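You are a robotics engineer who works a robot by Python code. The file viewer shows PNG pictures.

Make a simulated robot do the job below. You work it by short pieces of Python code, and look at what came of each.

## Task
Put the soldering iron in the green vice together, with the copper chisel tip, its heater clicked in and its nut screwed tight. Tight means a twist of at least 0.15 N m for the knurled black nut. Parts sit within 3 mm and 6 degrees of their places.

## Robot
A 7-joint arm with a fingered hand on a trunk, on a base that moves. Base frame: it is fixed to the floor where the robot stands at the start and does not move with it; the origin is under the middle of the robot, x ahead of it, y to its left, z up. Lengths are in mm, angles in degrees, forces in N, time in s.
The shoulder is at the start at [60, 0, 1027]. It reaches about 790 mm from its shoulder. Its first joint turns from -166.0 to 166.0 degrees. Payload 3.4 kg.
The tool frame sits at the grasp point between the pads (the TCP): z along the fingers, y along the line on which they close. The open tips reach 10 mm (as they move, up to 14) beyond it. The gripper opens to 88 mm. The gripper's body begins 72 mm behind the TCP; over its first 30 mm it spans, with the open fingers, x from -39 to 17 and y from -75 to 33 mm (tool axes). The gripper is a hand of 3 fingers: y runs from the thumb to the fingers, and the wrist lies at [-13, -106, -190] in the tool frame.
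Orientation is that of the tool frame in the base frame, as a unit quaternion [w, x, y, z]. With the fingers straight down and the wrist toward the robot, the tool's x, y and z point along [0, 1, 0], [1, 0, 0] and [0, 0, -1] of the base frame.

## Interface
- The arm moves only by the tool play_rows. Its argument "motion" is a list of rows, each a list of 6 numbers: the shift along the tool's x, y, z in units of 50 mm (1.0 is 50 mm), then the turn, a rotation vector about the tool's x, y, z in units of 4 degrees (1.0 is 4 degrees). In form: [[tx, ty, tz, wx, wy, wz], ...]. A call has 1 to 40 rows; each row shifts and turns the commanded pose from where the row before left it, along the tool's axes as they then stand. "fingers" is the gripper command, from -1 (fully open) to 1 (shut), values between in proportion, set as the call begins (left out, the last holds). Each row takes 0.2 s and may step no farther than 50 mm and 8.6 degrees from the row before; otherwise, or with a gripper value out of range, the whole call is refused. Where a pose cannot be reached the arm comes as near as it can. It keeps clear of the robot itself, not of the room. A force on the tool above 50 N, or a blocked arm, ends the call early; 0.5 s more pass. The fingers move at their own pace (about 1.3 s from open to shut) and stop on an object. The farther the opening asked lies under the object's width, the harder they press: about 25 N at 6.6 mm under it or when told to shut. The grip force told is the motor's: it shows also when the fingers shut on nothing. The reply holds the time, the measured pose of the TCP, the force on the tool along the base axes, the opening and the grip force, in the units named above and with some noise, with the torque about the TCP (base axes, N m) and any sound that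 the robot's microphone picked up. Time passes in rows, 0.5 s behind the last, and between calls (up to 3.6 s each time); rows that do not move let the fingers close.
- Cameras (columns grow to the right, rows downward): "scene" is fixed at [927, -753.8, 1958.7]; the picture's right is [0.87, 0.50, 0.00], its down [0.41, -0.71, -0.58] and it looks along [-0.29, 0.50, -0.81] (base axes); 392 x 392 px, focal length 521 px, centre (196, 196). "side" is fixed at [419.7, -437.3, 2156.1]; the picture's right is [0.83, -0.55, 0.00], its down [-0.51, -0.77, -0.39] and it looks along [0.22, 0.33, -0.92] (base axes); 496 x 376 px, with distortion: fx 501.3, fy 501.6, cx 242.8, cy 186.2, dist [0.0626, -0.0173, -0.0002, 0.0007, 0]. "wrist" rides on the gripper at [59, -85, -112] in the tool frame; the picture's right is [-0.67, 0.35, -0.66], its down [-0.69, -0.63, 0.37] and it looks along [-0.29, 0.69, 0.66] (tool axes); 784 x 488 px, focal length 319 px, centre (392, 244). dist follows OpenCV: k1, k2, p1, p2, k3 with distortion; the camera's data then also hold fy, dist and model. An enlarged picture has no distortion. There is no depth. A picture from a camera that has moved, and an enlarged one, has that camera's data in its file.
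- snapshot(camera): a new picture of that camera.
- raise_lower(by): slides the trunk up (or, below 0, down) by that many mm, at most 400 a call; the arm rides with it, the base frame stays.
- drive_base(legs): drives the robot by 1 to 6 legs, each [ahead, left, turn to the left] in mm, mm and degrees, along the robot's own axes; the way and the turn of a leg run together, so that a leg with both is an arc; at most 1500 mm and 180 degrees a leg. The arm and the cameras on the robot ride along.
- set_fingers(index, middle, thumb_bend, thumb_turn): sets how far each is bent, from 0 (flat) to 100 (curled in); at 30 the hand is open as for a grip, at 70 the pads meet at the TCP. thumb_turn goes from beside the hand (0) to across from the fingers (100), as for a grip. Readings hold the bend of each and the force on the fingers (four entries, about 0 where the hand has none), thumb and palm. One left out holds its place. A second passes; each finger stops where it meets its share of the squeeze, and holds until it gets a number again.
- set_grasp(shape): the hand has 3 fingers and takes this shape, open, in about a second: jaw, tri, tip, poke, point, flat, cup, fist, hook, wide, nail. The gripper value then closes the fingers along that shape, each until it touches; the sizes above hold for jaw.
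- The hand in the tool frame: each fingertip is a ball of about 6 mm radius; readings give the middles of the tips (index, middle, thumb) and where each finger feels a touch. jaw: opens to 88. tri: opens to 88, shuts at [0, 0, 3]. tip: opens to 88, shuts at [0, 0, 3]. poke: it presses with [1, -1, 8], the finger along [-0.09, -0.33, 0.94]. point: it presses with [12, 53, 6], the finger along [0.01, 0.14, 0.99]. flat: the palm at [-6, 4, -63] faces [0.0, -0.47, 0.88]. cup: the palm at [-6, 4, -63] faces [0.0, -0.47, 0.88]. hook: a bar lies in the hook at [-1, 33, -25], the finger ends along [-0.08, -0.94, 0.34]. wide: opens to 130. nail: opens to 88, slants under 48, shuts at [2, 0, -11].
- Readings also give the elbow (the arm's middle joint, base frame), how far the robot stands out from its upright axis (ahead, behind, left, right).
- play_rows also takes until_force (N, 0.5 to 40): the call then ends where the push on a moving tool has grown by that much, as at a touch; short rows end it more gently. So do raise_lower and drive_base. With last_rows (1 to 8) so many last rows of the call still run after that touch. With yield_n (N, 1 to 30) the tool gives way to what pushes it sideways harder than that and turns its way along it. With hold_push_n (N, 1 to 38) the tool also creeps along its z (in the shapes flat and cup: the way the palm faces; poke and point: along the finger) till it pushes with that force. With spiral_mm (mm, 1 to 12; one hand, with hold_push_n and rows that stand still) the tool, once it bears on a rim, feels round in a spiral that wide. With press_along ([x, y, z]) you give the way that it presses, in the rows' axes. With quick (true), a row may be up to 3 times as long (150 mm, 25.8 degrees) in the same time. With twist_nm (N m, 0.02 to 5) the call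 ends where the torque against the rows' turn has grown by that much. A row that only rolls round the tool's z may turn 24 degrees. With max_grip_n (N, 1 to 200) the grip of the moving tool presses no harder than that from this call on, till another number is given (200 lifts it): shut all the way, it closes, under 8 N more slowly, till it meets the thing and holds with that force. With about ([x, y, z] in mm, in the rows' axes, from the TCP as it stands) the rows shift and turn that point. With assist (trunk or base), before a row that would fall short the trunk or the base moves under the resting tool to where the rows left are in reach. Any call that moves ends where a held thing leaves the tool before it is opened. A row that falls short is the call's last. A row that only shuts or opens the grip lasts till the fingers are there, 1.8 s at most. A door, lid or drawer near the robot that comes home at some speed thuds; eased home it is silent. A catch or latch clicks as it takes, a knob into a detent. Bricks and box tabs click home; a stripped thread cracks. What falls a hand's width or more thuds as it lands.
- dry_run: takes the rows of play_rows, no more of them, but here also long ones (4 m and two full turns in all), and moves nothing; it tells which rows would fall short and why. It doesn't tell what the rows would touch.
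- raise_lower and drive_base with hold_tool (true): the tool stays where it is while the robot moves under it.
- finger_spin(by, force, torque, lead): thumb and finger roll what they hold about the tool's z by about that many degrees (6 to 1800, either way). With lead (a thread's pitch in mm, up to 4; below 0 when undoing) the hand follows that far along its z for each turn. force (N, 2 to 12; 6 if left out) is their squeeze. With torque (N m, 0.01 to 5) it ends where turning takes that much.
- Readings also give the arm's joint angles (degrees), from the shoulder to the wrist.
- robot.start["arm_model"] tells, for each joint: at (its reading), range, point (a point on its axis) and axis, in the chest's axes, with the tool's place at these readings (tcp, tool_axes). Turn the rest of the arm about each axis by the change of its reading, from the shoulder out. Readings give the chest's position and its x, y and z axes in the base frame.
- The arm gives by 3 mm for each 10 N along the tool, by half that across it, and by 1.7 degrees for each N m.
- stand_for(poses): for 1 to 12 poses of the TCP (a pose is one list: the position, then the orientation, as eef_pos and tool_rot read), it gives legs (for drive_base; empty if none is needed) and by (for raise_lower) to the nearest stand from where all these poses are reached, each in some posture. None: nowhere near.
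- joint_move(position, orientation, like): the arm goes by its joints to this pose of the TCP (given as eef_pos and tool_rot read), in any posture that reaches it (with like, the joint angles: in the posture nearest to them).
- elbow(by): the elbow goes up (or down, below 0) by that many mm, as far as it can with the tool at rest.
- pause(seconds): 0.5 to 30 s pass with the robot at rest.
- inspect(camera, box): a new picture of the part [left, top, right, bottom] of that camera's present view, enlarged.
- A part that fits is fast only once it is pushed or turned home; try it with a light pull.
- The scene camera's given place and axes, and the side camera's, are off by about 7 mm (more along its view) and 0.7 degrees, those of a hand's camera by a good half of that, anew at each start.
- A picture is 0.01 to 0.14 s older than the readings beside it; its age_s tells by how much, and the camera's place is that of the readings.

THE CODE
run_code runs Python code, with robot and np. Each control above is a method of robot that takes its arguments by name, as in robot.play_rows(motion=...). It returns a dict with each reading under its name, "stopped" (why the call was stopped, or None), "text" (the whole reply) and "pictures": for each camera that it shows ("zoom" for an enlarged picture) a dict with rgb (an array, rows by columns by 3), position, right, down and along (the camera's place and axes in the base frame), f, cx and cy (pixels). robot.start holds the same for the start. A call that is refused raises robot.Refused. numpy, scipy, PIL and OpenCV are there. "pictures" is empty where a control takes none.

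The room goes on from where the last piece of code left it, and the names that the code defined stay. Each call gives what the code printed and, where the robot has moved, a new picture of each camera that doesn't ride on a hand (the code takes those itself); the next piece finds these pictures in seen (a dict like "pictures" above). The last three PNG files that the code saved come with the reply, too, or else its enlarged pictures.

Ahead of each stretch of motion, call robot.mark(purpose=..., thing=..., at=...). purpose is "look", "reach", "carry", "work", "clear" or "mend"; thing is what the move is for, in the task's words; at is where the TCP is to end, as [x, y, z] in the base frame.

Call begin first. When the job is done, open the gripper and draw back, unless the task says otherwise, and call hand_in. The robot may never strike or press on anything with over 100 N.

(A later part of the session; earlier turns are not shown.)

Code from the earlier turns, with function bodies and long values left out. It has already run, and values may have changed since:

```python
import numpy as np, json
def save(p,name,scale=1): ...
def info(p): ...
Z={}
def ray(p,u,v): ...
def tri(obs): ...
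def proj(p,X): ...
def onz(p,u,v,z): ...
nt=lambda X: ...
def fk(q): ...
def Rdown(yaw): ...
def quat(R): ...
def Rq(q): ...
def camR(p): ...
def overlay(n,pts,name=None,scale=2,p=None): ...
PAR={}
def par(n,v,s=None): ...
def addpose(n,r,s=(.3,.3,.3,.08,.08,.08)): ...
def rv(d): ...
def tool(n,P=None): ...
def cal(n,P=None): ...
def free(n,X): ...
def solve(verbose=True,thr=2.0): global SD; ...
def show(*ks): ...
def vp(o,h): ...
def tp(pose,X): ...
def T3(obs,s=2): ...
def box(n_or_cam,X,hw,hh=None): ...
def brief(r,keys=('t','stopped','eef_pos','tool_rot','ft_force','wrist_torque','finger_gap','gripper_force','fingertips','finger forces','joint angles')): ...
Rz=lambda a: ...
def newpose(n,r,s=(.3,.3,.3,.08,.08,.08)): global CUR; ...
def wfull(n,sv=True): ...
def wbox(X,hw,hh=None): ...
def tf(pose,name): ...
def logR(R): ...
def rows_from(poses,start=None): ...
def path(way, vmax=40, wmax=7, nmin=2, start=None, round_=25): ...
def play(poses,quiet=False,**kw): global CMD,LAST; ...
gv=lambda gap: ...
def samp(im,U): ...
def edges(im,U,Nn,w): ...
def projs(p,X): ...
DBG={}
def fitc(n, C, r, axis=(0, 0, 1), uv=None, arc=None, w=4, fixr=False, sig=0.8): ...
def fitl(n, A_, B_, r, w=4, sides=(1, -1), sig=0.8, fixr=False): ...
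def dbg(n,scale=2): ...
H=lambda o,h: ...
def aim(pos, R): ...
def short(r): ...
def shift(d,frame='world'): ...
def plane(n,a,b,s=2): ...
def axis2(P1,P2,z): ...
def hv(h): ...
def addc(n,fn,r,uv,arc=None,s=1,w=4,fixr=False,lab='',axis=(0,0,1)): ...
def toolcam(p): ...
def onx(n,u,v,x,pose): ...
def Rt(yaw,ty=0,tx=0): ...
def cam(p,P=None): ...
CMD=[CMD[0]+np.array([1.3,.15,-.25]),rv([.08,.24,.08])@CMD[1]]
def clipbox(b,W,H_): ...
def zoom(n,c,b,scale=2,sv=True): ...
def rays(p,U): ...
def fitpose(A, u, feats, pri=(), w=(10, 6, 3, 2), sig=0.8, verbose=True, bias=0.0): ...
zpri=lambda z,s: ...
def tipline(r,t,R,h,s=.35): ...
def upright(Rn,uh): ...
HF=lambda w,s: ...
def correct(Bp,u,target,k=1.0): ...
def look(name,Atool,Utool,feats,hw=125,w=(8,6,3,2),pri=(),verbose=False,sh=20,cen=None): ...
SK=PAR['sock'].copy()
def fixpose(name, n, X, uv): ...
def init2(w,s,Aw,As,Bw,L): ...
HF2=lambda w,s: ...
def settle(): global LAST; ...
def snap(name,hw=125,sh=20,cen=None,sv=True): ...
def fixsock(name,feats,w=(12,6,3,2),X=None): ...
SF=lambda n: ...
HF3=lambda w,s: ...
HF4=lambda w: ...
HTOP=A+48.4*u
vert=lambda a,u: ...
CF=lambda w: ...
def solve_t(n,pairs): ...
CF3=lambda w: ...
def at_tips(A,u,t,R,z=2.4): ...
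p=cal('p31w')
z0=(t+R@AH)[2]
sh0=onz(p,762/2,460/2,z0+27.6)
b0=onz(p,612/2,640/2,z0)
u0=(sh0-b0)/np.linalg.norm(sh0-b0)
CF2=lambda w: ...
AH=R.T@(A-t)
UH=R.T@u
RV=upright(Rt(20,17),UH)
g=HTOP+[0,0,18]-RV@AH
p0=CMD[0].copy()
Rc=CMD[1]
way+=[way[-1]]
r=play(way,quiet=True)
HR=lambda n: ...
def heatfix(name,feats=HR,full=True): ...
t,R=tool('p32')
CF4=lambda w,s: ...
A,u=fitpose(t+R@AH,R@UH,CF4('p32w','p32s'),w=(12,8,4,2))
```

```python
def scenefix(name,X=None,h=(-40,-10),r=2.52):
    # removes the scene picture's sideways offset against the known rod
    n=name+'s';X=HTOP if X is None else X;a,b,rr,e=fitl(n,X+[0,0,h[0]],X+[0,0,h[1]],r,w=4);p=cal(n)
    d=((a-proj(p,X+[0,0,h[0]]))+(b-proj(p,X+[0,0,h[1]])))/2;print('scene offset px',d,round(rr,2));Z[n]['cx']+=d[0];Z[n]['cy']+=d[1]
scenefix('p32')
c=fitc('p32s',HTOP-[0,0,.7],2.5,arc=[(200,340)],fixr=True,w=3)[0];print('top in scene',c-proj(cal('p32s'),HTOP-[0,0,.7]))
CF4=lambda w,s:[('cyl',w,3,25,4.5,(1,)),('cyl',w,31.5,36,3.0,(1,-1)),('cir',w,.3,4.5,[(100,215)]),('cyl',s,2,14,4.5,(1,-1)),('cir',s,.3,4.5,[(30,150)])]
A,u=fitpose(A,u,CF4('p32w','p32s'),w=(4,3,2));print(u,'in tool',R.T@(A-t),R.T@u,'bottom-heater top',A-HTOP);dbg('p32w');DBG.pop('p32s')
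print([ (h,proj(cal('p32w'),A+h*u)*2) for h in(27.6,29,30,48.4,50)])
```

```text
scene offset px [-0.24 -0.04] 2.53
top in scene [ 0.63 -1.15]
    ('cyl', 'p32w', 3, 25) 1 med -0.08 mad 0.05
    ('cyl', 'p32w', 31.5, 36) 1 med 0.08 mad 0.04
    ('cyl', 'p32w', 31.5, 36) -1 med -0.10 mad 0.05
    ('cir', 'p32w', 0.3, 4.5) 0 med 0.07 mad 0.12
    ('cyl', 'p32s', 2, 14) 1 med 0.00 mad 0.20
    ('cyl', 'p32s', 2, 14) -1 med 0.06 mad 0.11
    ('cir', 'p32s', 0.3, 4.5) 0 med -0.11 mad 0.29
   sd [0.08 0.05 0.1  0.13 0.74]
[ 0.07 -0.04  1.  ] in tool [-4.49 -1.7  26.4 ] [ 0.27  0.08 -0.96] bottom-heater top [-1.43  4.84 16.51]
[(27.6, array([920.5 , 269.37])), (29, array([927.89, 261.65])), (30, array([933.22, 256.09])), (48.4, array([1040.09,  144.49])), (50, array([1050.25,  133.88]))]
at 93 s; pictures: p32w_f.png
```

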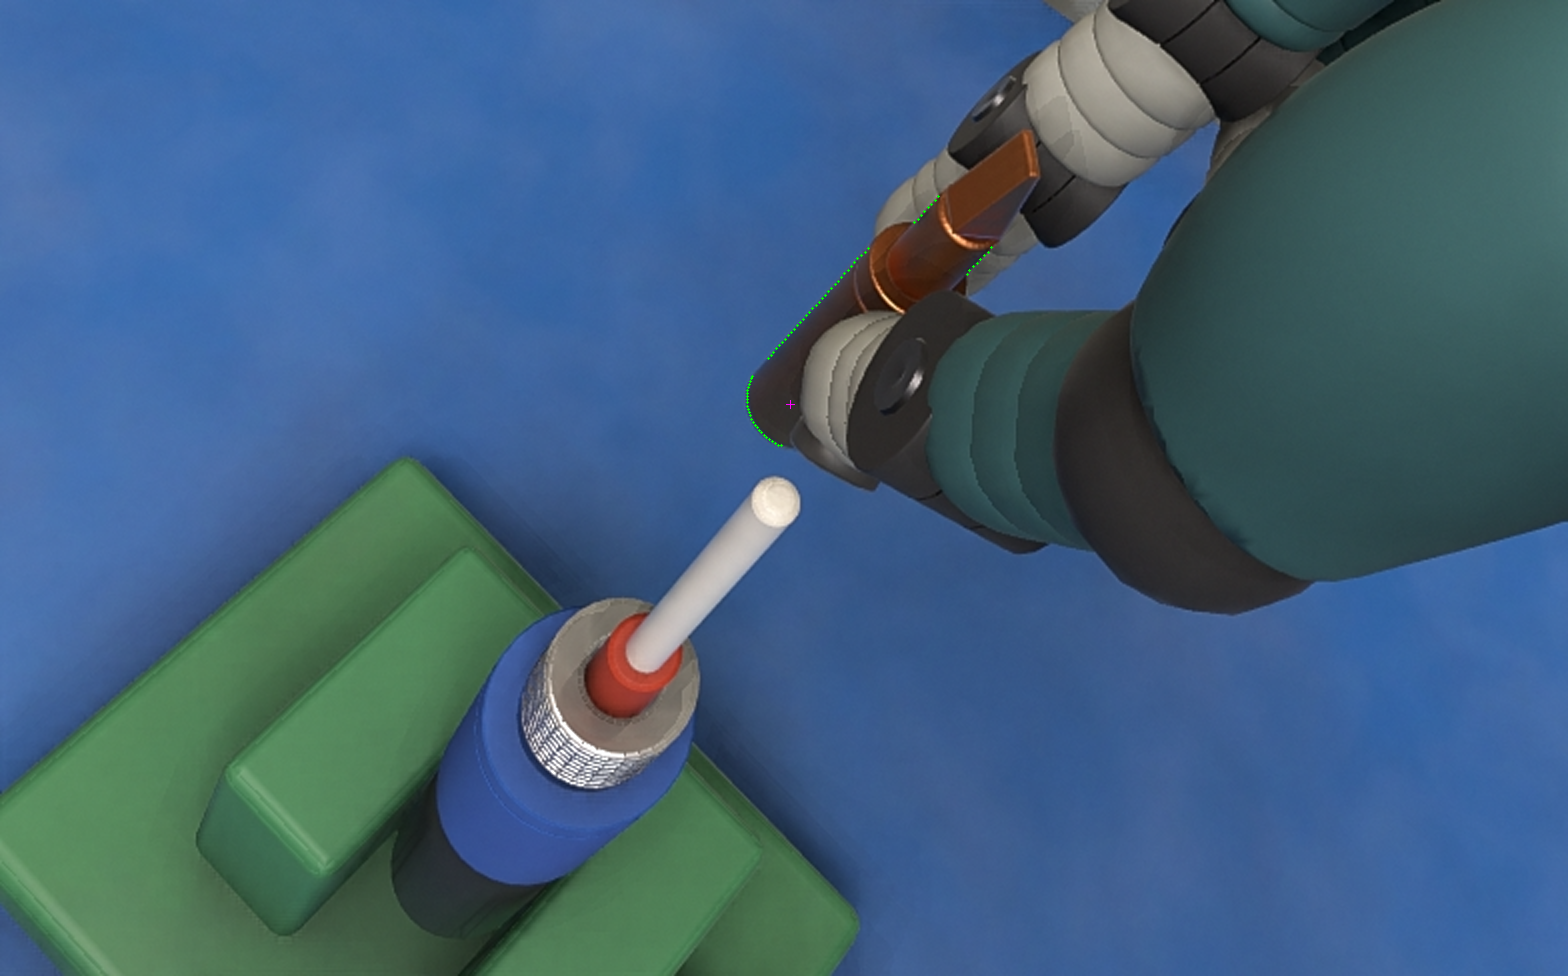

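```python
u=np.array([.058,-.04,1]);u/=np.linalg.norm(u);AH=R.T@(A-t);UH=R.T@u
a=correct(A,u,HTOP+[0,0,2.8]);way=path([a],vmax=4,wmax=1.5);way+=[way[-1]]
r=play(way,quiet=True);short(r)
t,R=snap('p33',hw=110,cen=SK+[0,0,62],sh=30,sv=False)
HR2=lambda n:[('cyl',n,-42,-14,2.5,(1,-1)),('cir',n,-48.4,2.5,[(70,200)]),('cir',n,-48.8,4.5,[(215,260),(10,45)]),('cir',n,-58.8,9.55,[(220,270)])]
heatfix('p33',HR2,False);scenefix('p33');t,R=tool('p33')
A,u=fitpose(t+R@AH,R@UH,CF4('p33w','p33s'),w=(12,8,4,2),pri=[lambda a,u:(u-R@UH)/.02]);print(u,'in tool',R.T@(A-t),R.T@u,'was',AH,UH,'bottom-heater top',A-HTOP);dbg('p33w');dbg('p33s',3)
```

```text
err to aim [-0.87  1.15 -1.64] [-0.32  0.14  0.2 ]
t=94.0; eef_pos=[642.1, 165.9, 998.3]; ft_force=[0.5, -0.8, 0.5]; wrist_torque=[-0.01, -0.02, 0.01]; finger_gap=0.0; gripper_force=2.6; fingertips=[[1.5, 6.5, 4.3], [-8.5, -3.2, -43.7], [0.2, -10.0, 3.2]]; finger forces=[3.5, 0.0, 0.0, 0.0, 3.2, 0.1]; bend=[66.0, 97.0, 68.0, 100.0] | stopped: None
   > touch: [[1.8, 2.6, 3.9], -, [1.9, -4.7, 3.2]]
    ('cyl', 'p33w', -42, -14) 1 med -0.24 mad 0.06
    ('cyl', 'p33w', -42, -14) -1 med -0.30 mad 0.03
    ('cir', 'p33w', -48.4, 2.5) 0 med -0.01 mad 0.11
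    ('cir', 'p33w', -48.8, 4.5) 0 med -0.25 mad 0.09
    ('cir', 'p33w', -58.8, 9.55) 0 med -0.04 mad 0.17
   sd [0.12 0.05 0.08 0.08 0.18]
pose fix [0.16 1.36 0.21] [0. 0. 1.]
scene rod off -0.9250325712619236
scene offset px [-0.21 -0.04] 2.53
    ('cyl', 'p33w', 3, 25) 1 med -0.07 mad 0.05
    ('cyl', 'p33w', 31.5, 36) 1 med -0.09 mad 0.14
    ('cyl', 'p33w', 31.5, 36) -1 med -0.33 mad 0.10
    ('cir', 'p33w', 0.3, 4.5) 0 med 0.34 mad 0.27
    ('cyl', 'p33s', 2, 14) 1 med -0.20 mad 0.30
    ('cyl', 'p33s', 2, 14) -1 med 0.42 mad 0.37
    ('cir', 'p33s', 0.3, 4.5) 0 med -0.48 mad 0.31
   sd [0.13 0.05 0.12 0.12 0.94]
[0.04 0.   1.  ] in tool [-3.57 -2.91 24.61] [ 0.27  0.1  -0.96] was [-4.49 -1.7  26.4 ] [ 0.27  0.06 -0.96] bottom-heater top [-1.27 -0.59  3.22]
at 94 s; pictures: scene, side, p33w_f.png, p33s_f.png
```

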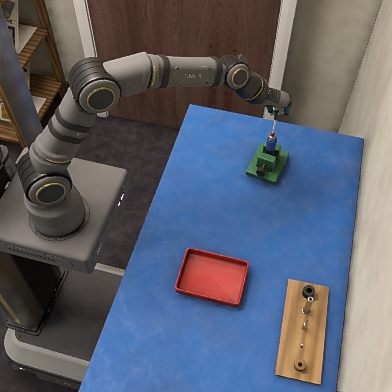

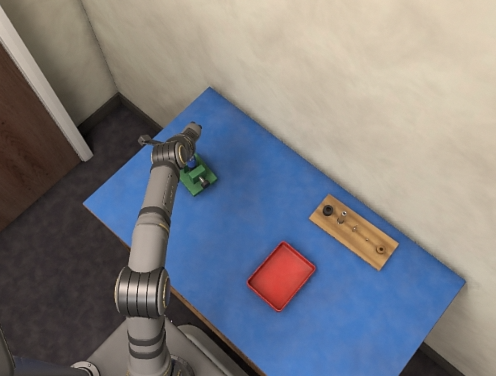

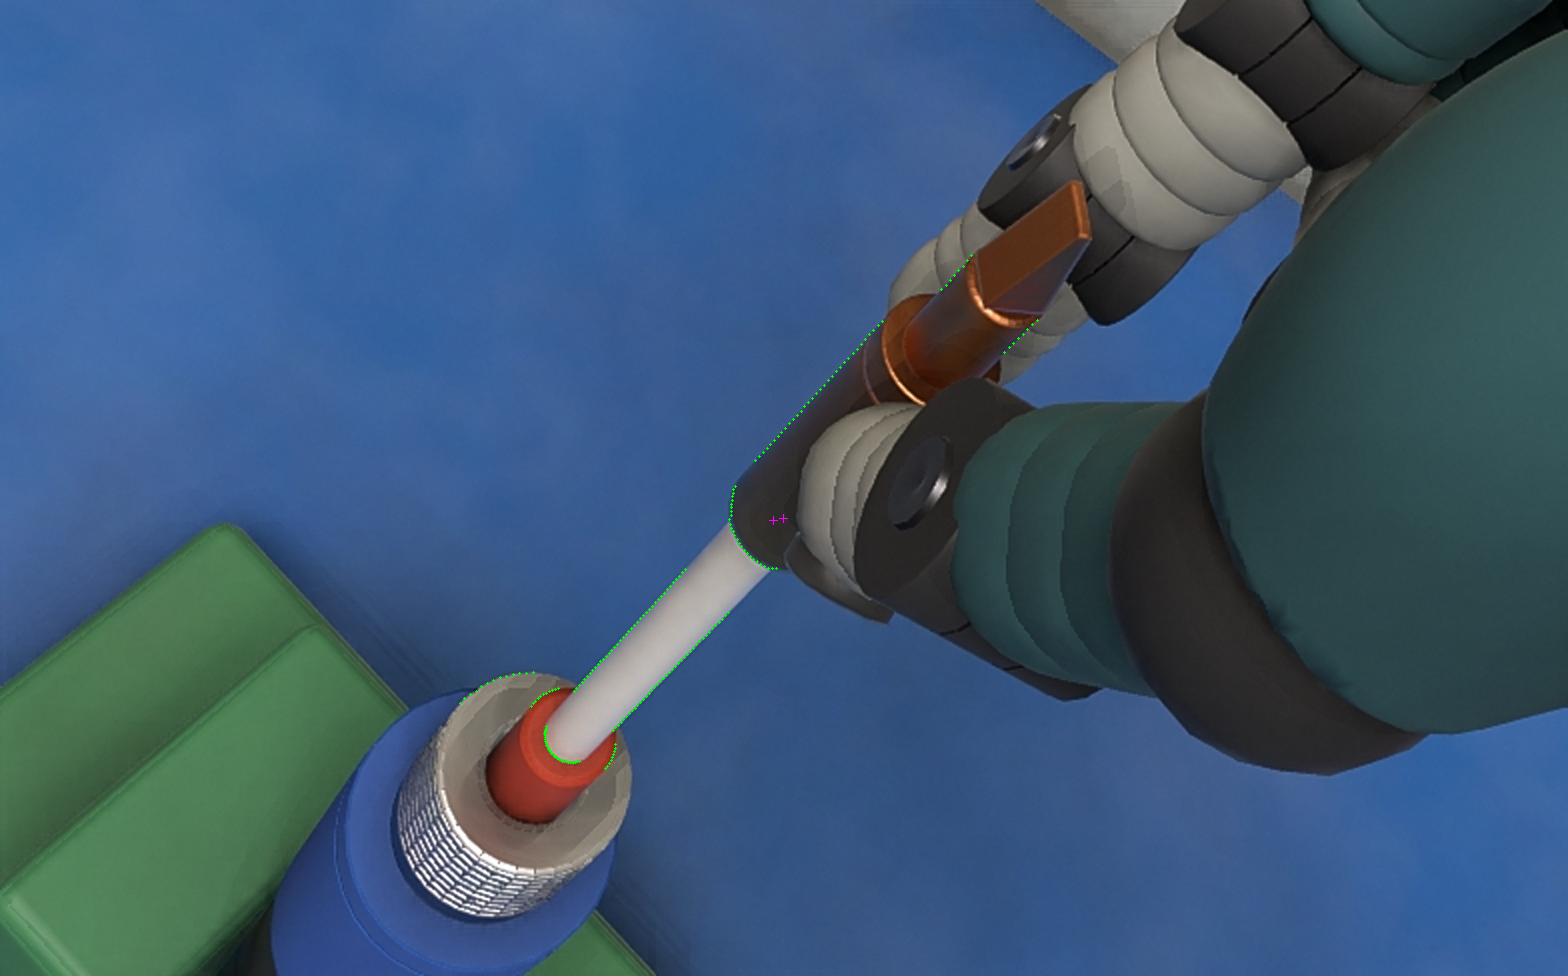

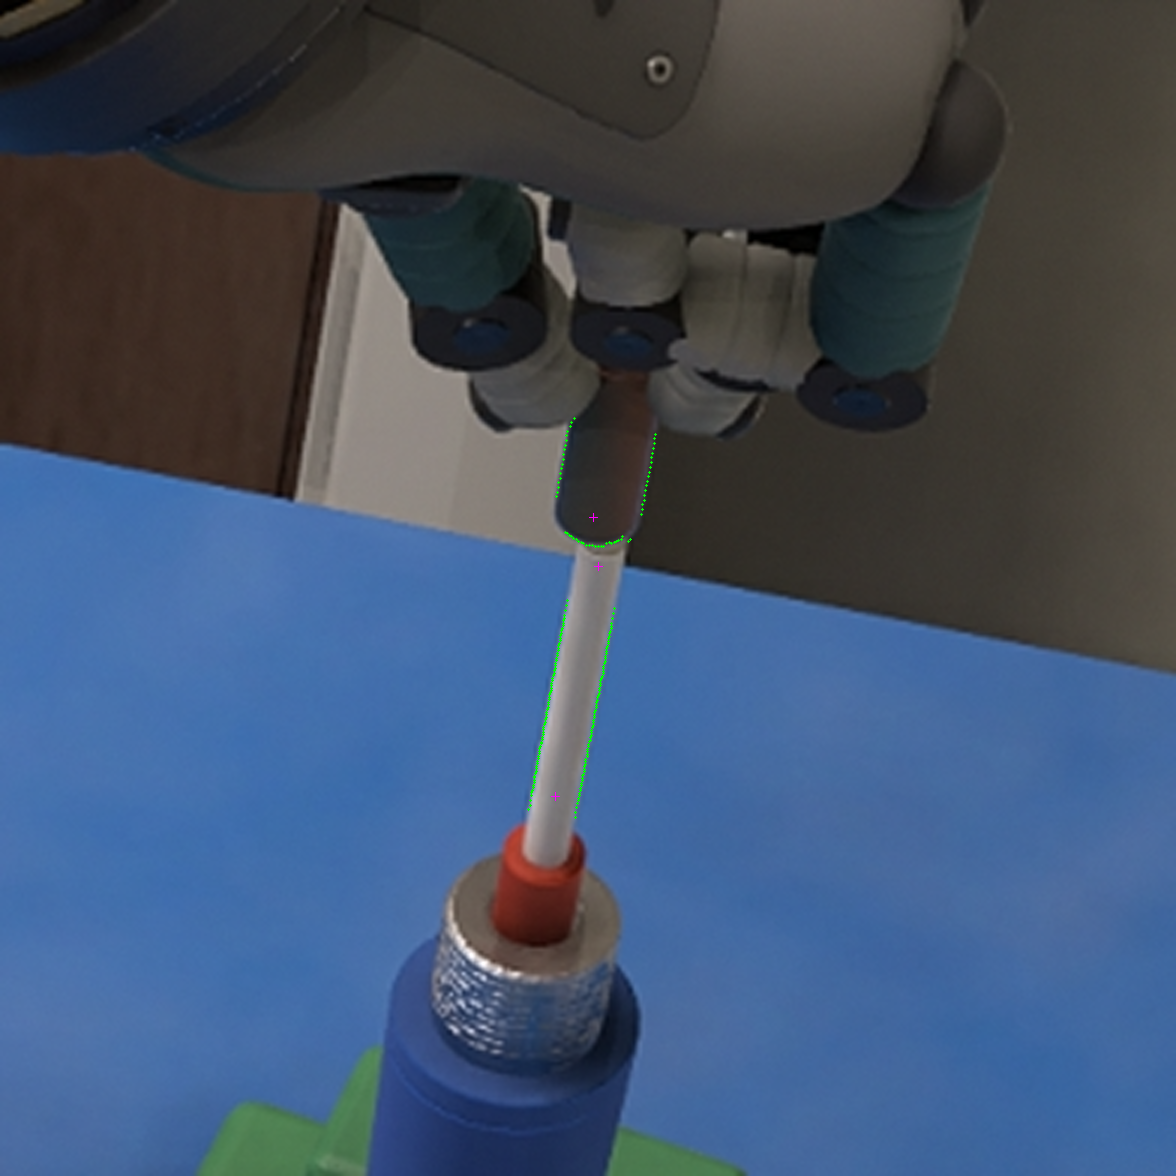

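```python
def lateral(n,A,u,h0,h1,r,sides,ref=None,refh=(-40,-12),refr=2.5,w=3):
    # sideways offset of a held cylinder from the iron's axis, as one camera sees it
    ref=HTOP if ref is None else ref;p=cal(n)
    a,b,rr,e=fitl(n,ref+[0,0,refh[0]],ref+[0,0,refh[1]],refr,w=w)
    o,d1=ray(p,*a);_,d2=ray(p,*b);nn=np.cross(d1,d2);nn/=np.linalg.norm(nn)
    c,d,r2,e2=fitl(n,A+h0*u,A+h1*u,r,w=w,sides=sides);out=[]
    for uv,h in((c,h0),(d,h1)):
        o,dd=ray(p,*uv);X=o+dd*((A+h*u-o)@dd);out.append((X-o)@nn)
    s=(out[1]-out[0])/(h1-h0);print(n,'normal',nn,'offset at h=0 %.2f slope %.3f r %.2f'%(out[0]-s*h0,s,r2));DBG.pop(n,None);return nn,out[0]-s*h0,s
def both(L):
    M=np.array([l[0][:2] for l in L]);off=np.linalg.solve(M,[l[1] for l in L]);sl=np.linalg.solve(M,[l[2] for l in L]);print('offset',off,'slope',sl);return off,sl
L=[lateral('p33w',A,u,2,24,4.5,(1,)),lateral('p33s',A,u,2,14,4.5,(1,-1))];off,sl=both(L)
print(proj(cal('p33s'),A)*3)
zoom('m2','scene',box('scene',HTOP+[0,0,4],9))
```

```text
p33w normal [ 0.11 -0.99  0.  ] offset at h=0 0.43 slope 0.003 r 4.50
p33s normal [ 0.95  0.3  -0.  ] offset at h=0 -1.10 slope -0.001 r 4.52
offset [-0.99 -0.53] slope [-0. -0.]
[593.58 517.1 ]
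at 94 s; pictures: m2.png
```

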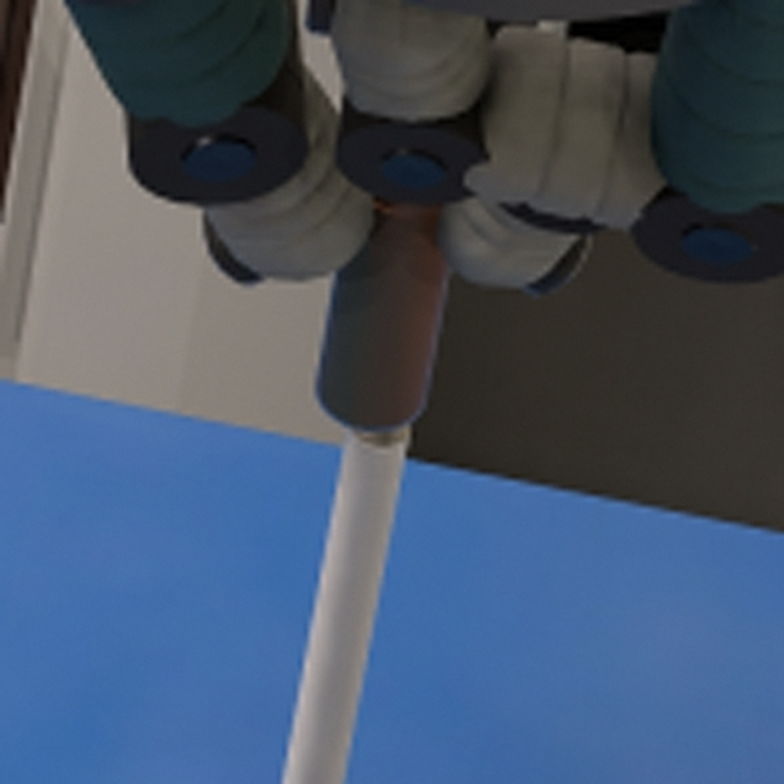

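```python
A=np.r_[HTOP[:2]+off,A[2]];u=np.array([0,0,1.])
p0=CMD[0].copy();Rc=CMD[1];d=np.r_[-off,-1.0]
r=play([(p0+d*k,Rc) for k in(.4,.8,1,1)],quiet=True);short(r)
Atool=R.T@(A-t)
t,R=snap('p34',hw=110,cen=SK+[0,0,62],sh=30,sv=False)
import io,contextlib
with contextlib.redirect_stdout(io.StringIO()): heatfix('p34',HR2,False);scenefix('p34')
t,R=tool('p34');A=A+d
L=[lateral('p34w',A,u,2,24,4.5,(1,),w=7),lateral('p34s',A,u,2,14,4.5,(1,-1))];off,sl=both(L)
zoom('m2','scene',box('scene',HTOP+[0,0,4],9))
```

```text
err to aim [-0.56 -0.49  0.06] [-0.41  0.21  0.21]
t=94.8; eef_pos=[643.4, 164.8, 999.0]; ft_force=[-0.6, -0.4, -0.5]; wrist_torque=[-0.02, 0.0, 0.01]; finger_gap=0.0; gripper_force=2.8; fingertips=[[1.5, 6.5, 4.3], [-8.5, -3.2, -43.7], [0.2, -10.0, 3.2]]; finger forces=[3.5, 0.1, 0.1, 0.1, 3.2, 0.1]; bend=[66.0, 97.0, 68.0, 100.0] | stopped: None
   > touch: [[1.7, 3.2, 4.2], -, [2.4, -5.0, 2.3]]
p34w normal [ 0.11 -0.99  0.  ] offset at h=0 0.66 slope 0.001 r 4.50
p34s normal [ 0.95  0.3  -0.  ] offset at h=0 -0.09 slope 0.007 r 4.53
offset [ 0.11 -0.65] slope [ 0.01 -0.  ]
at 95 s; pictures: scene, side, m2.png
```

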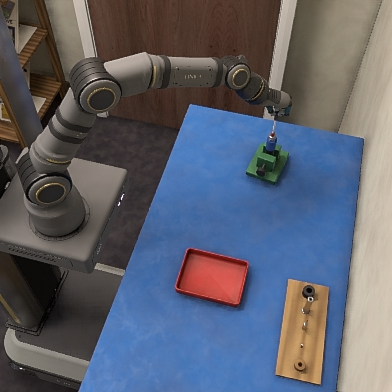

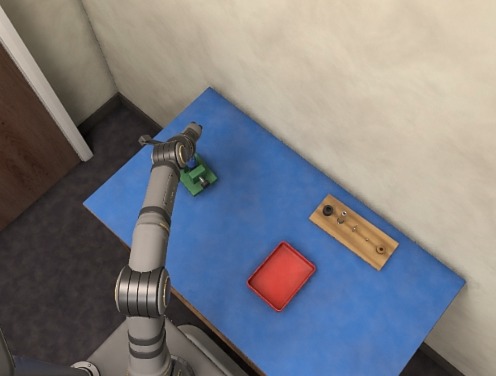

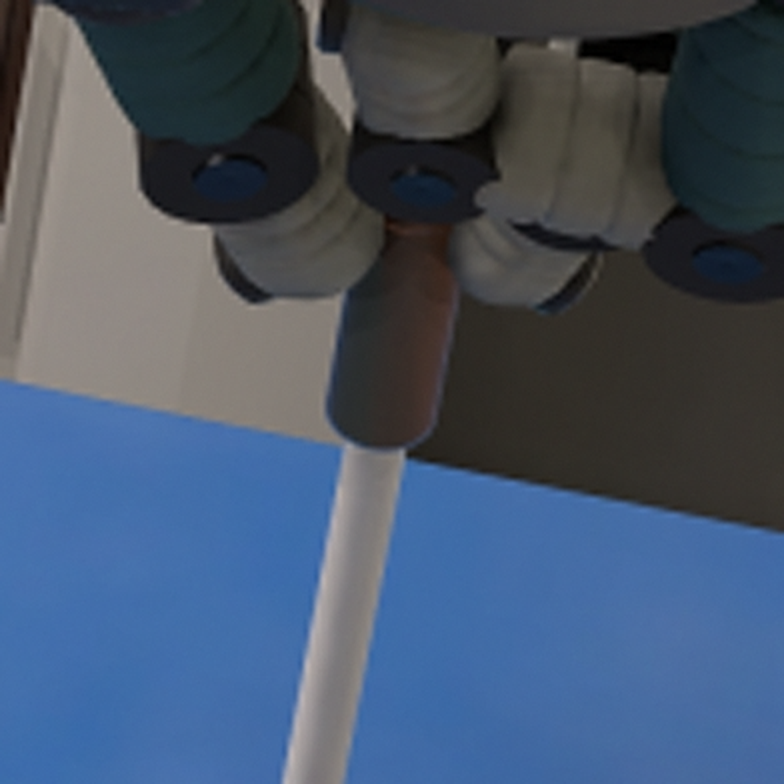

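```python
def meas_tip(name,A,u,quiet=False):
    t,R=snap(name,hw=110,cen=SK+[0,0,62],sh=30,sv=False)
    with contextlib.redirect_stdout(io.StringIO()): heatfix(name,HR2,False);scenefix(name)
    return both([lateral(name+'w',A,u,2,24,4.5,(1,),w=7),lateral(name+'s',A,u,2,14,4.5,(1,-1))])
A=np.r_[HTOP[:2]+off,A[2]]
p0=CMD[0].copy();d=np.r_[-off,0]
r=play([(p0+d*k,Rc) for k in(.5,1,1)],quiet=True);short(r)
off,sl=meas_tip('p35',A+d,u)
if np.linalg.norm(off)<.35:
    p0=CMD[0].copy();d=np.r_[-off*.5,0]
    r=play([(p0+d+[0,0,-z],Rc) for z in(.7,1.5,2.4,3.4,4.6,6,7.5,8)],quiet=True,until_force=2);short(r)
    t,R=snap('p36',hw=110,cen=SK+[0,0,62],sh=30,sv=False);save(Z['p36w'],'p36w.png',2)
zoom('m2','scene',box('scene',HTOP+[0,0,4],9))
```

```text
err to aim [-0.44 -1.04  0.16] [-0.41  0.21  0.21]
t=95.5; eef_pos=[643.4, 164.9, 999.1]; ft_force=[0.6, -0.3, -0.4]; wrist_torque=[0.03, 0.01, -0.01]; finger_gap=0.0; gripper_force=2.9; fingertips=[[1.5, 6.5, 4.3], [-8.5, -3.2, -43.7], [0.2, -10.0, 3.2]]; finger forces=[3.5, 0.1, 0.0, 0.1, 3.2, 0.0]; bend=[66.0, 97.0, 68.0, 100.0] | stopped: None
   > touch: [[2.2, 2.9, 3.9], -, [2.6, -4.7, 2.7]]
p35w normal [ 0.11 -0.99  0.  ] offset at h=0 0.59 slope 0.002 r 4.50
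p35s normal [ 0.95  0.3  -0.  ] offset at h=0 -0.04 slope 0.003 r 4.53
offset [ 0.14 -0.58] slope [ 0. -0.]
at 96 s; pictures: scene, side, m2.png
```

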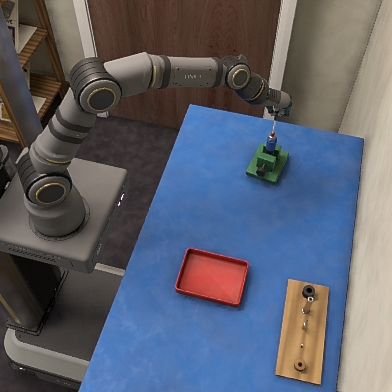

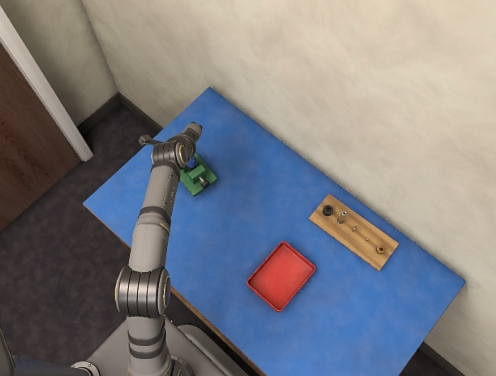

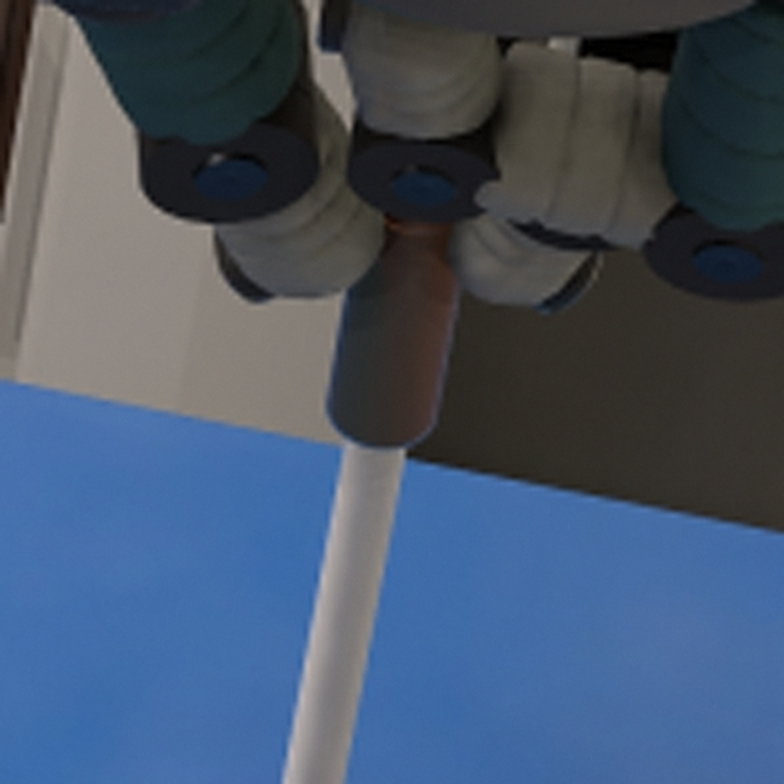

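```python
A=np.r_[HTOP[:2]+off,A[2]]
p0=CMD[0].copy();d=np.r_[-off,-1.0]
r=play([(p0+d*k,Rc) for k in(.5,1,1)],quiet=True,until_force=2);short(r)
off,sl=meas_tip('p36',A+d,u)
zoom('m2','scene',box('scene',HTOP+[0,0,4],9))
```

```text
err to aim [-0.4   0.68  0.06] [-0.41  0.21  0.21]
t=96.3; eef_pos=[643.3, 167.2, 998.0]; ft_force=[0.2, -0.8, -0.6]; wrist_torque=[-0.05, -0.01, 0.0]; finger_gap=0.0; gripper_force=2.9; fingertips=[[1.5, 6.5, 4.3], [-8.5, -3.2, -43.7], [0.2, -10.0, 3.2]]; finger forces=[3.5, 0.0, 0.0, 0.1, 3.3, 0.0]; bend=[66.0, 97.0, 68.0, 100.0] | stopped: None
   > touch: [[1.9, 3.0, 3.9], -, [1.9, -5.5, 3.1]]
p36w normal [ 0.1 -1.   0. ] offset at h=0 -0.50 slope 0.003 r 4.50
p36s normal [ 0.95  0.3  -0.  ] offset at h=0 -0.19 slope -0.000 r 4.52
offset [-0.35  0.47] slope [ 0. -0.]
at 96 s; pictures: scene, side, m2.png
```

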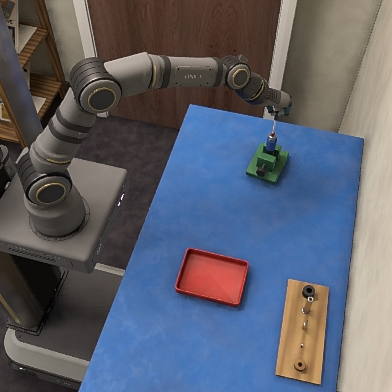

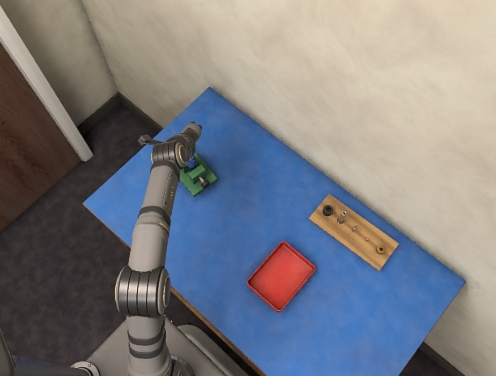

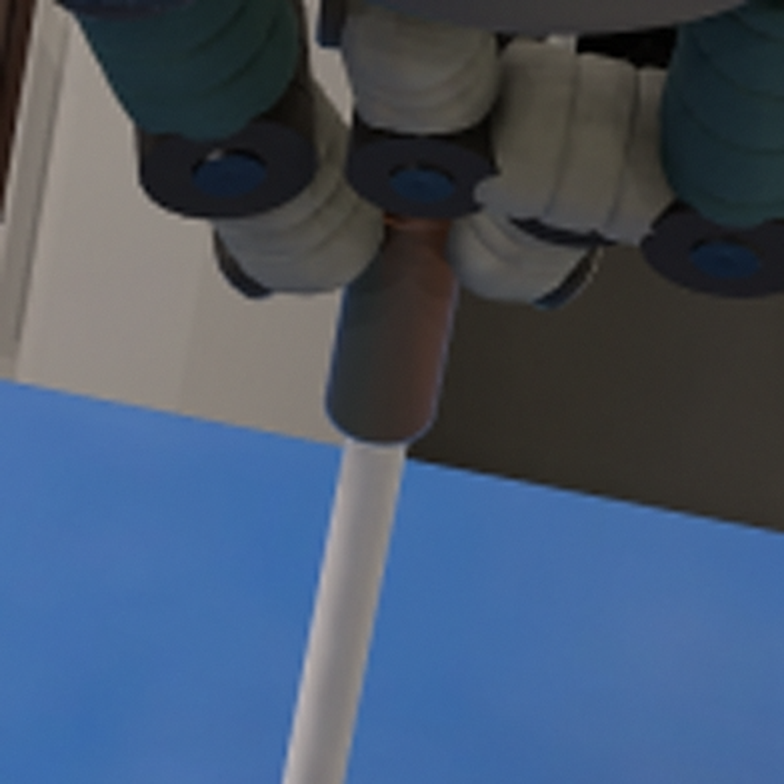

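```python
A=np.r_[HTOP[:2]+off,HTOP[2]+.8]
p0=CMD[0].copy();d=np.r_[-off,0]
r=play([(p0+d+[0,0,-z],Rc) for z in(.5,1.1,1.8,2.6,3.5,4.5,5.5,6.5,7)],quiet=True,until_force=2);short(r)
t,R=snap('p37',hw=110,cen=SK+[0,0,62],sh=30,sv=False);save(Z['p37w'],'p37w.png',2)
zoom('m2','scene',box('scene',HTOP+[0,0,4],9))
```

```text
err to aim [ 0.85  0.05 -0.34] [-0.41  0.21  0.21]
t=98.3; eef_pos=[644.9, 166.1, 990.6]; ft_force=[0.1, 0.1, 0.5]; wrist_torque=[0.01, 0.0, 0.0]; finger_gap=0.0; gripper_force=3.3; fingertips=[[1.5, 6.5, 4.3], [-8.5, -3.2, -43.7], [0.2, -10.0, 3.2]]; finger forces=[3.4, 0.0, 0.1, 0.0, 3.2, 0.0]; bend=[66.0, 97.0, 68.0, 100.0] | stopped: None
   > touch: [[2.3, 2.8, 4.3], -, [1.6, -5.0, 3.8]]
at 98 s; pictures: scene, side, p37w.png, m2.png
```

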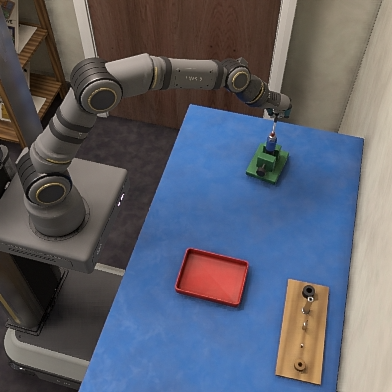

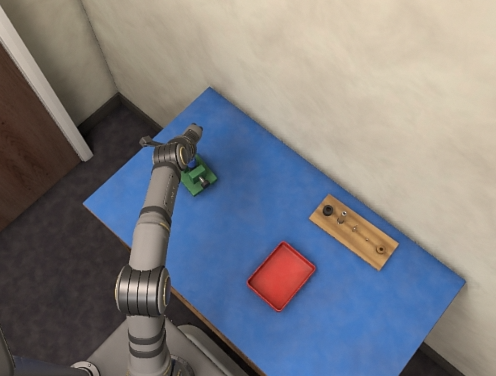

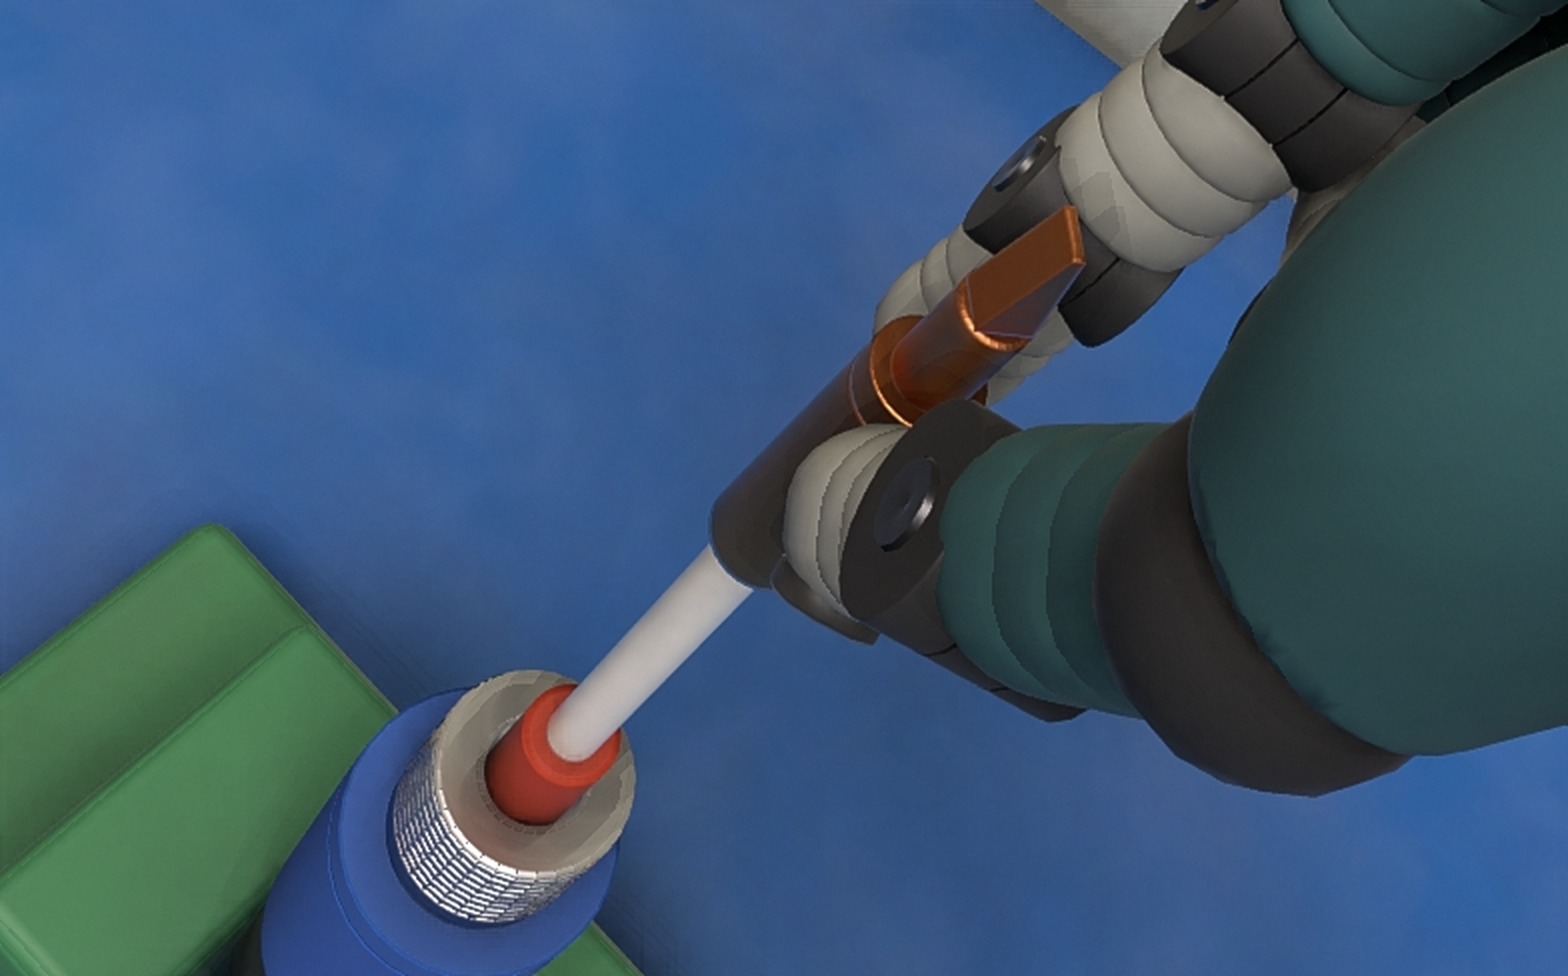

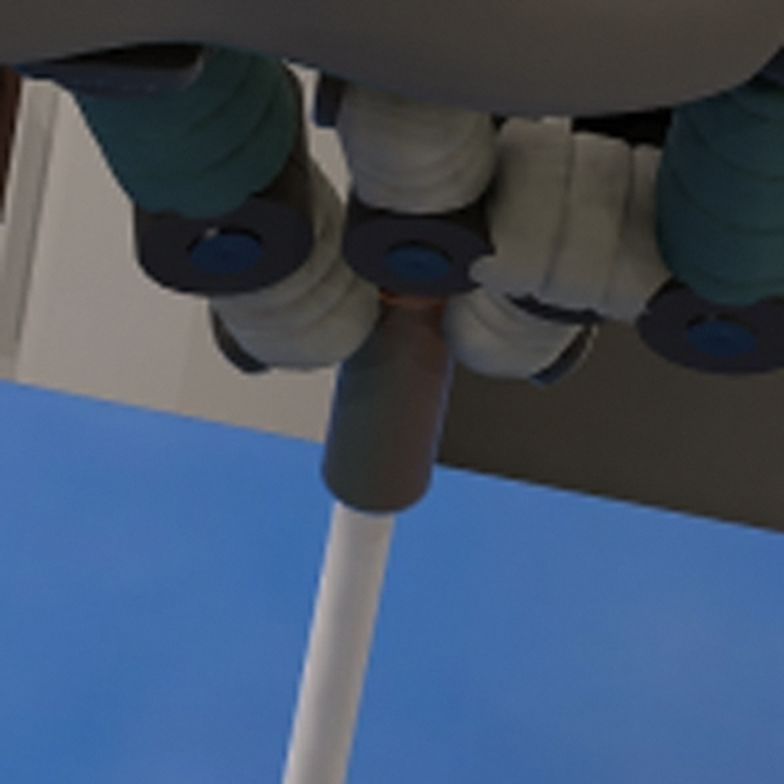

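```python
p0=CMD[0].copy()
zs=[1.5,4,7,10,12.5,14.5,16,17.2,18.2,19.2,20.2,21.2,22.2,23.2]
r=play([(p0+[-.3,0,-z],Rc) for z in zs],quiet=True,until_force=3);short(r)
t,R=snap('p38',hw=110,cen=SK+[0,0,50],sh=20,sv=False);save(Z['p38w'],'p38w.png',2)
zoom('m2','scene',box('scene',HTOP+[0,0,-10],14))
```

```text
err to aim [-0.75 -0.65 -0.74] [-0.29  0.01  0.01]
t=101.5; eef_pos=[643.0, 165.4, 967.0]; ft_force=[1.1, -1.5, 3.0]; wrist_torque=[-0.02, 0.02, 0.03]; finger_gap=0.0; gripper_force=2.7; fingertips=[[1.5, 6.5, 4.3], [-8.5, -3.2, -43.7], [-0.5, -9.2, 2.6]]; finger forces=[3.3, 0.1, 0.1, 0.0, 2.8, 0.0]; bend=[66.0, 97.0, 69.0, 100.0] | stopped: None
   > touch: [[1.6, 2.9, 3.9], -, [1.6, -4.2, 3.2]]
at 101 s; pictures: scene, side, p38w.png, m2.png
```

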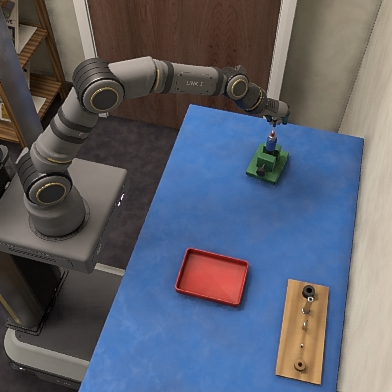

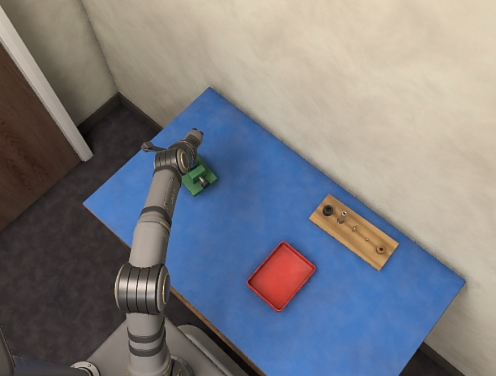

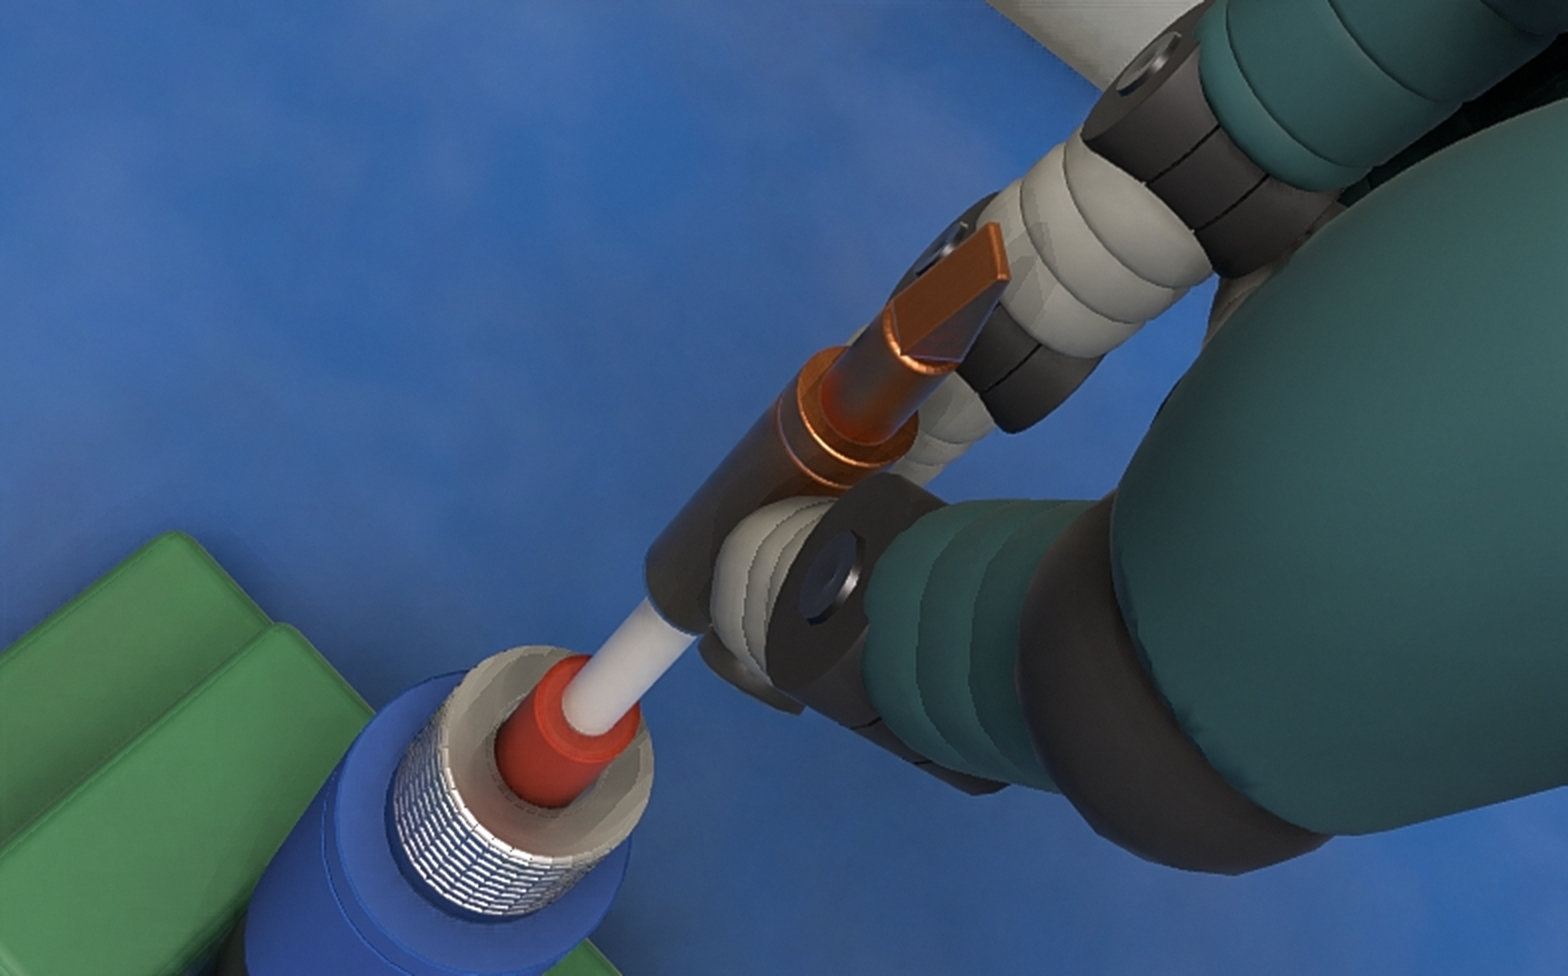

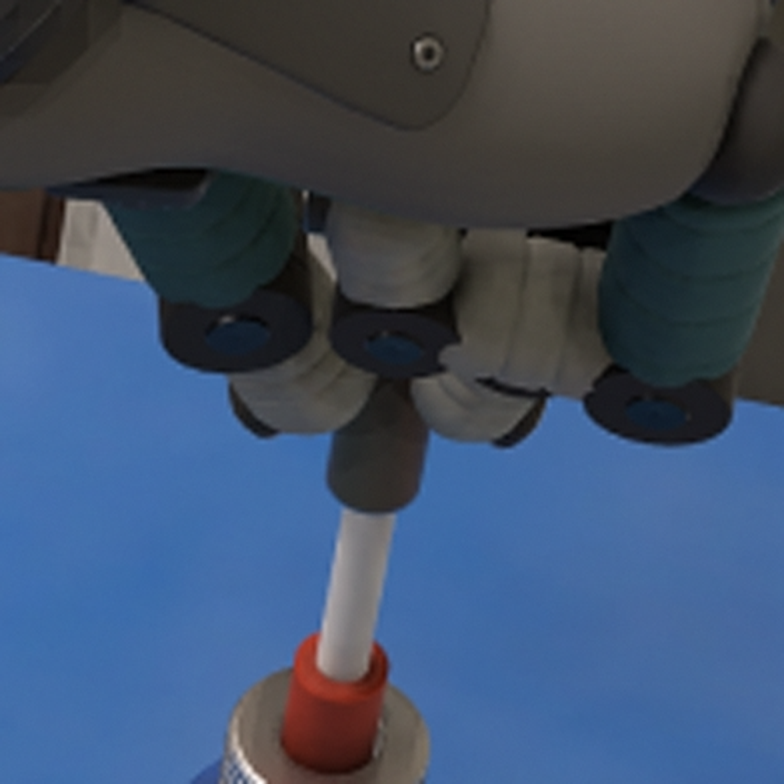

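```python
robot.mark(purpose='clear',thing='copper chisel tip',at=[644,164,1015])
p0=CMD[0].copy();Rc=CMD[1]
r=play([(p0,Rc)]*2+path([(p0+[1,-2,47],Rc)],vmax=25),quiet=True,fingers=gv(27),max_grip_n=3.5);short(r)
t,R=snap('p39',sv=False,cen=SK+[0,0,45],sh=50)
RS=Rt(-10,17);SL=H('slv2',50);g=SL-RS@[0.6,-.9,2.4];pre=g+[0,0,32];print(g)
robot.mark(purpose='reach',thing='sleeve',at=[float(x) for x in g])
way=path([(CMD[0]+[12,-22,6],Rc),(np.array([810,-70,990]),Rt(3,17)),(pre+[-12,10,28],RS),(pre,RS)],vmax=38,round_=16)
r=play(way+[way[-1]],quiet=True);short(r)
newpose('p40',r);t,R=tool('p40');wfull('wf_p40',False);zoom('p40w','wrist',wbox(H('slv2',30),130),sv=False)
zoom('n1','scene',box('scene',SK+[0,0,40],22),sv=False);zoom('n2','side',box('side',SK+[0,0,40],24,18),sv=False)
fixsock('p39',SF)
A,u=fitpose(HTOP-[0,0,24],np.array([0,0,1.]),[('cyl','p39w',2,20,4.5,(1,)),('cir','p39w',.3,4.5,[(100,200)]),('cyl','n1',2,24,4.5,(1,-1)),('cir','n1',.3,4.5,[(30,150)]),('cyl','n2',2,24,4.5,(1,-1))],w=(12,8,3,2));print(u,'tip bottom-socket',A-SK)
dbg('p39w');dbg('n1');save(Z['p40w'],'p40w.png',2)
```

```text
err to aim [-1.65  0.75 -0.84] [-0.21  0.09  0.12]
t=104.1; eef_pos=[643.1, 164.8, 1013.9]; ft_force=[-1.3, 0.1, -0.4]; wrist_torque=[0.01, -0.05, 0.0]; finger_gap=24.2; gripper_force=0.1; fingertips=[[0.4, 19.8, 4.0], [-8.1, -2.6, -40.2], [0.4, -21.1, 3.3]]; finger forces=[0.1, 0.1, 0.0, 0.0, 0.1, 0.0]; bend=[56.0, 93.0, 59.0, 100.0] | stopped: None
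[ 913.55 -191.24  840.42]
  err to aim [ 0.65  0.04 -0.42] [-0.26  0.25  0.28]
t=109.2; eef_pos=[914.2, -191.2, 872.0]; ft_force=[-0.6, 0.2, -0.1]; wrist_torque=[0.02, 0.0, 0.0]; finger_gap=24.2; gripper_force=0.1; fingertips=[[0.4, 19.8, 4.0], [-8.1, -2.6, -40.2], [0.4, -21.1, 3.3]]; finger forces=[0.0, 0.0, 0.0, 0.0, 0.1, 0.0]; bend=[56.0, 93.0, 59.0, 100.0] | stopped: None
pose fix [-0.04 -0.03 -0.02]
    ('cyl', 'p39w', 2, 20) 1 med -0.19 mad 0.13
    ('cir', 'p39w', 0.3, 4.5) 0 med 0.15 mad 0.21
    ('cyl', 'n1', 2, 24) 1 med -0.56 mad 0.16
    ('cyl', 'n1', 2, 24) -1 med 0.02 mad 0.12
    ('cir', 'n1', 0.3, 4.5) 0 med 0.00 mad 0.17
    ('cyl', 'n2', 2, 24) 1 med -0.02 mad 0.08
    ('cyl', 'n2', 2, 24) -1 med -0.53 mad 0.07
   sd [0.06 0.08 0.09 0.41 0.27]
[0.   0.01 1.  ] tip bottom-socket [-0.27 -0.01 34.91]
at 109 s; pictures: scene, side, p39w_f.png, n1_f.png, p40w.png
```

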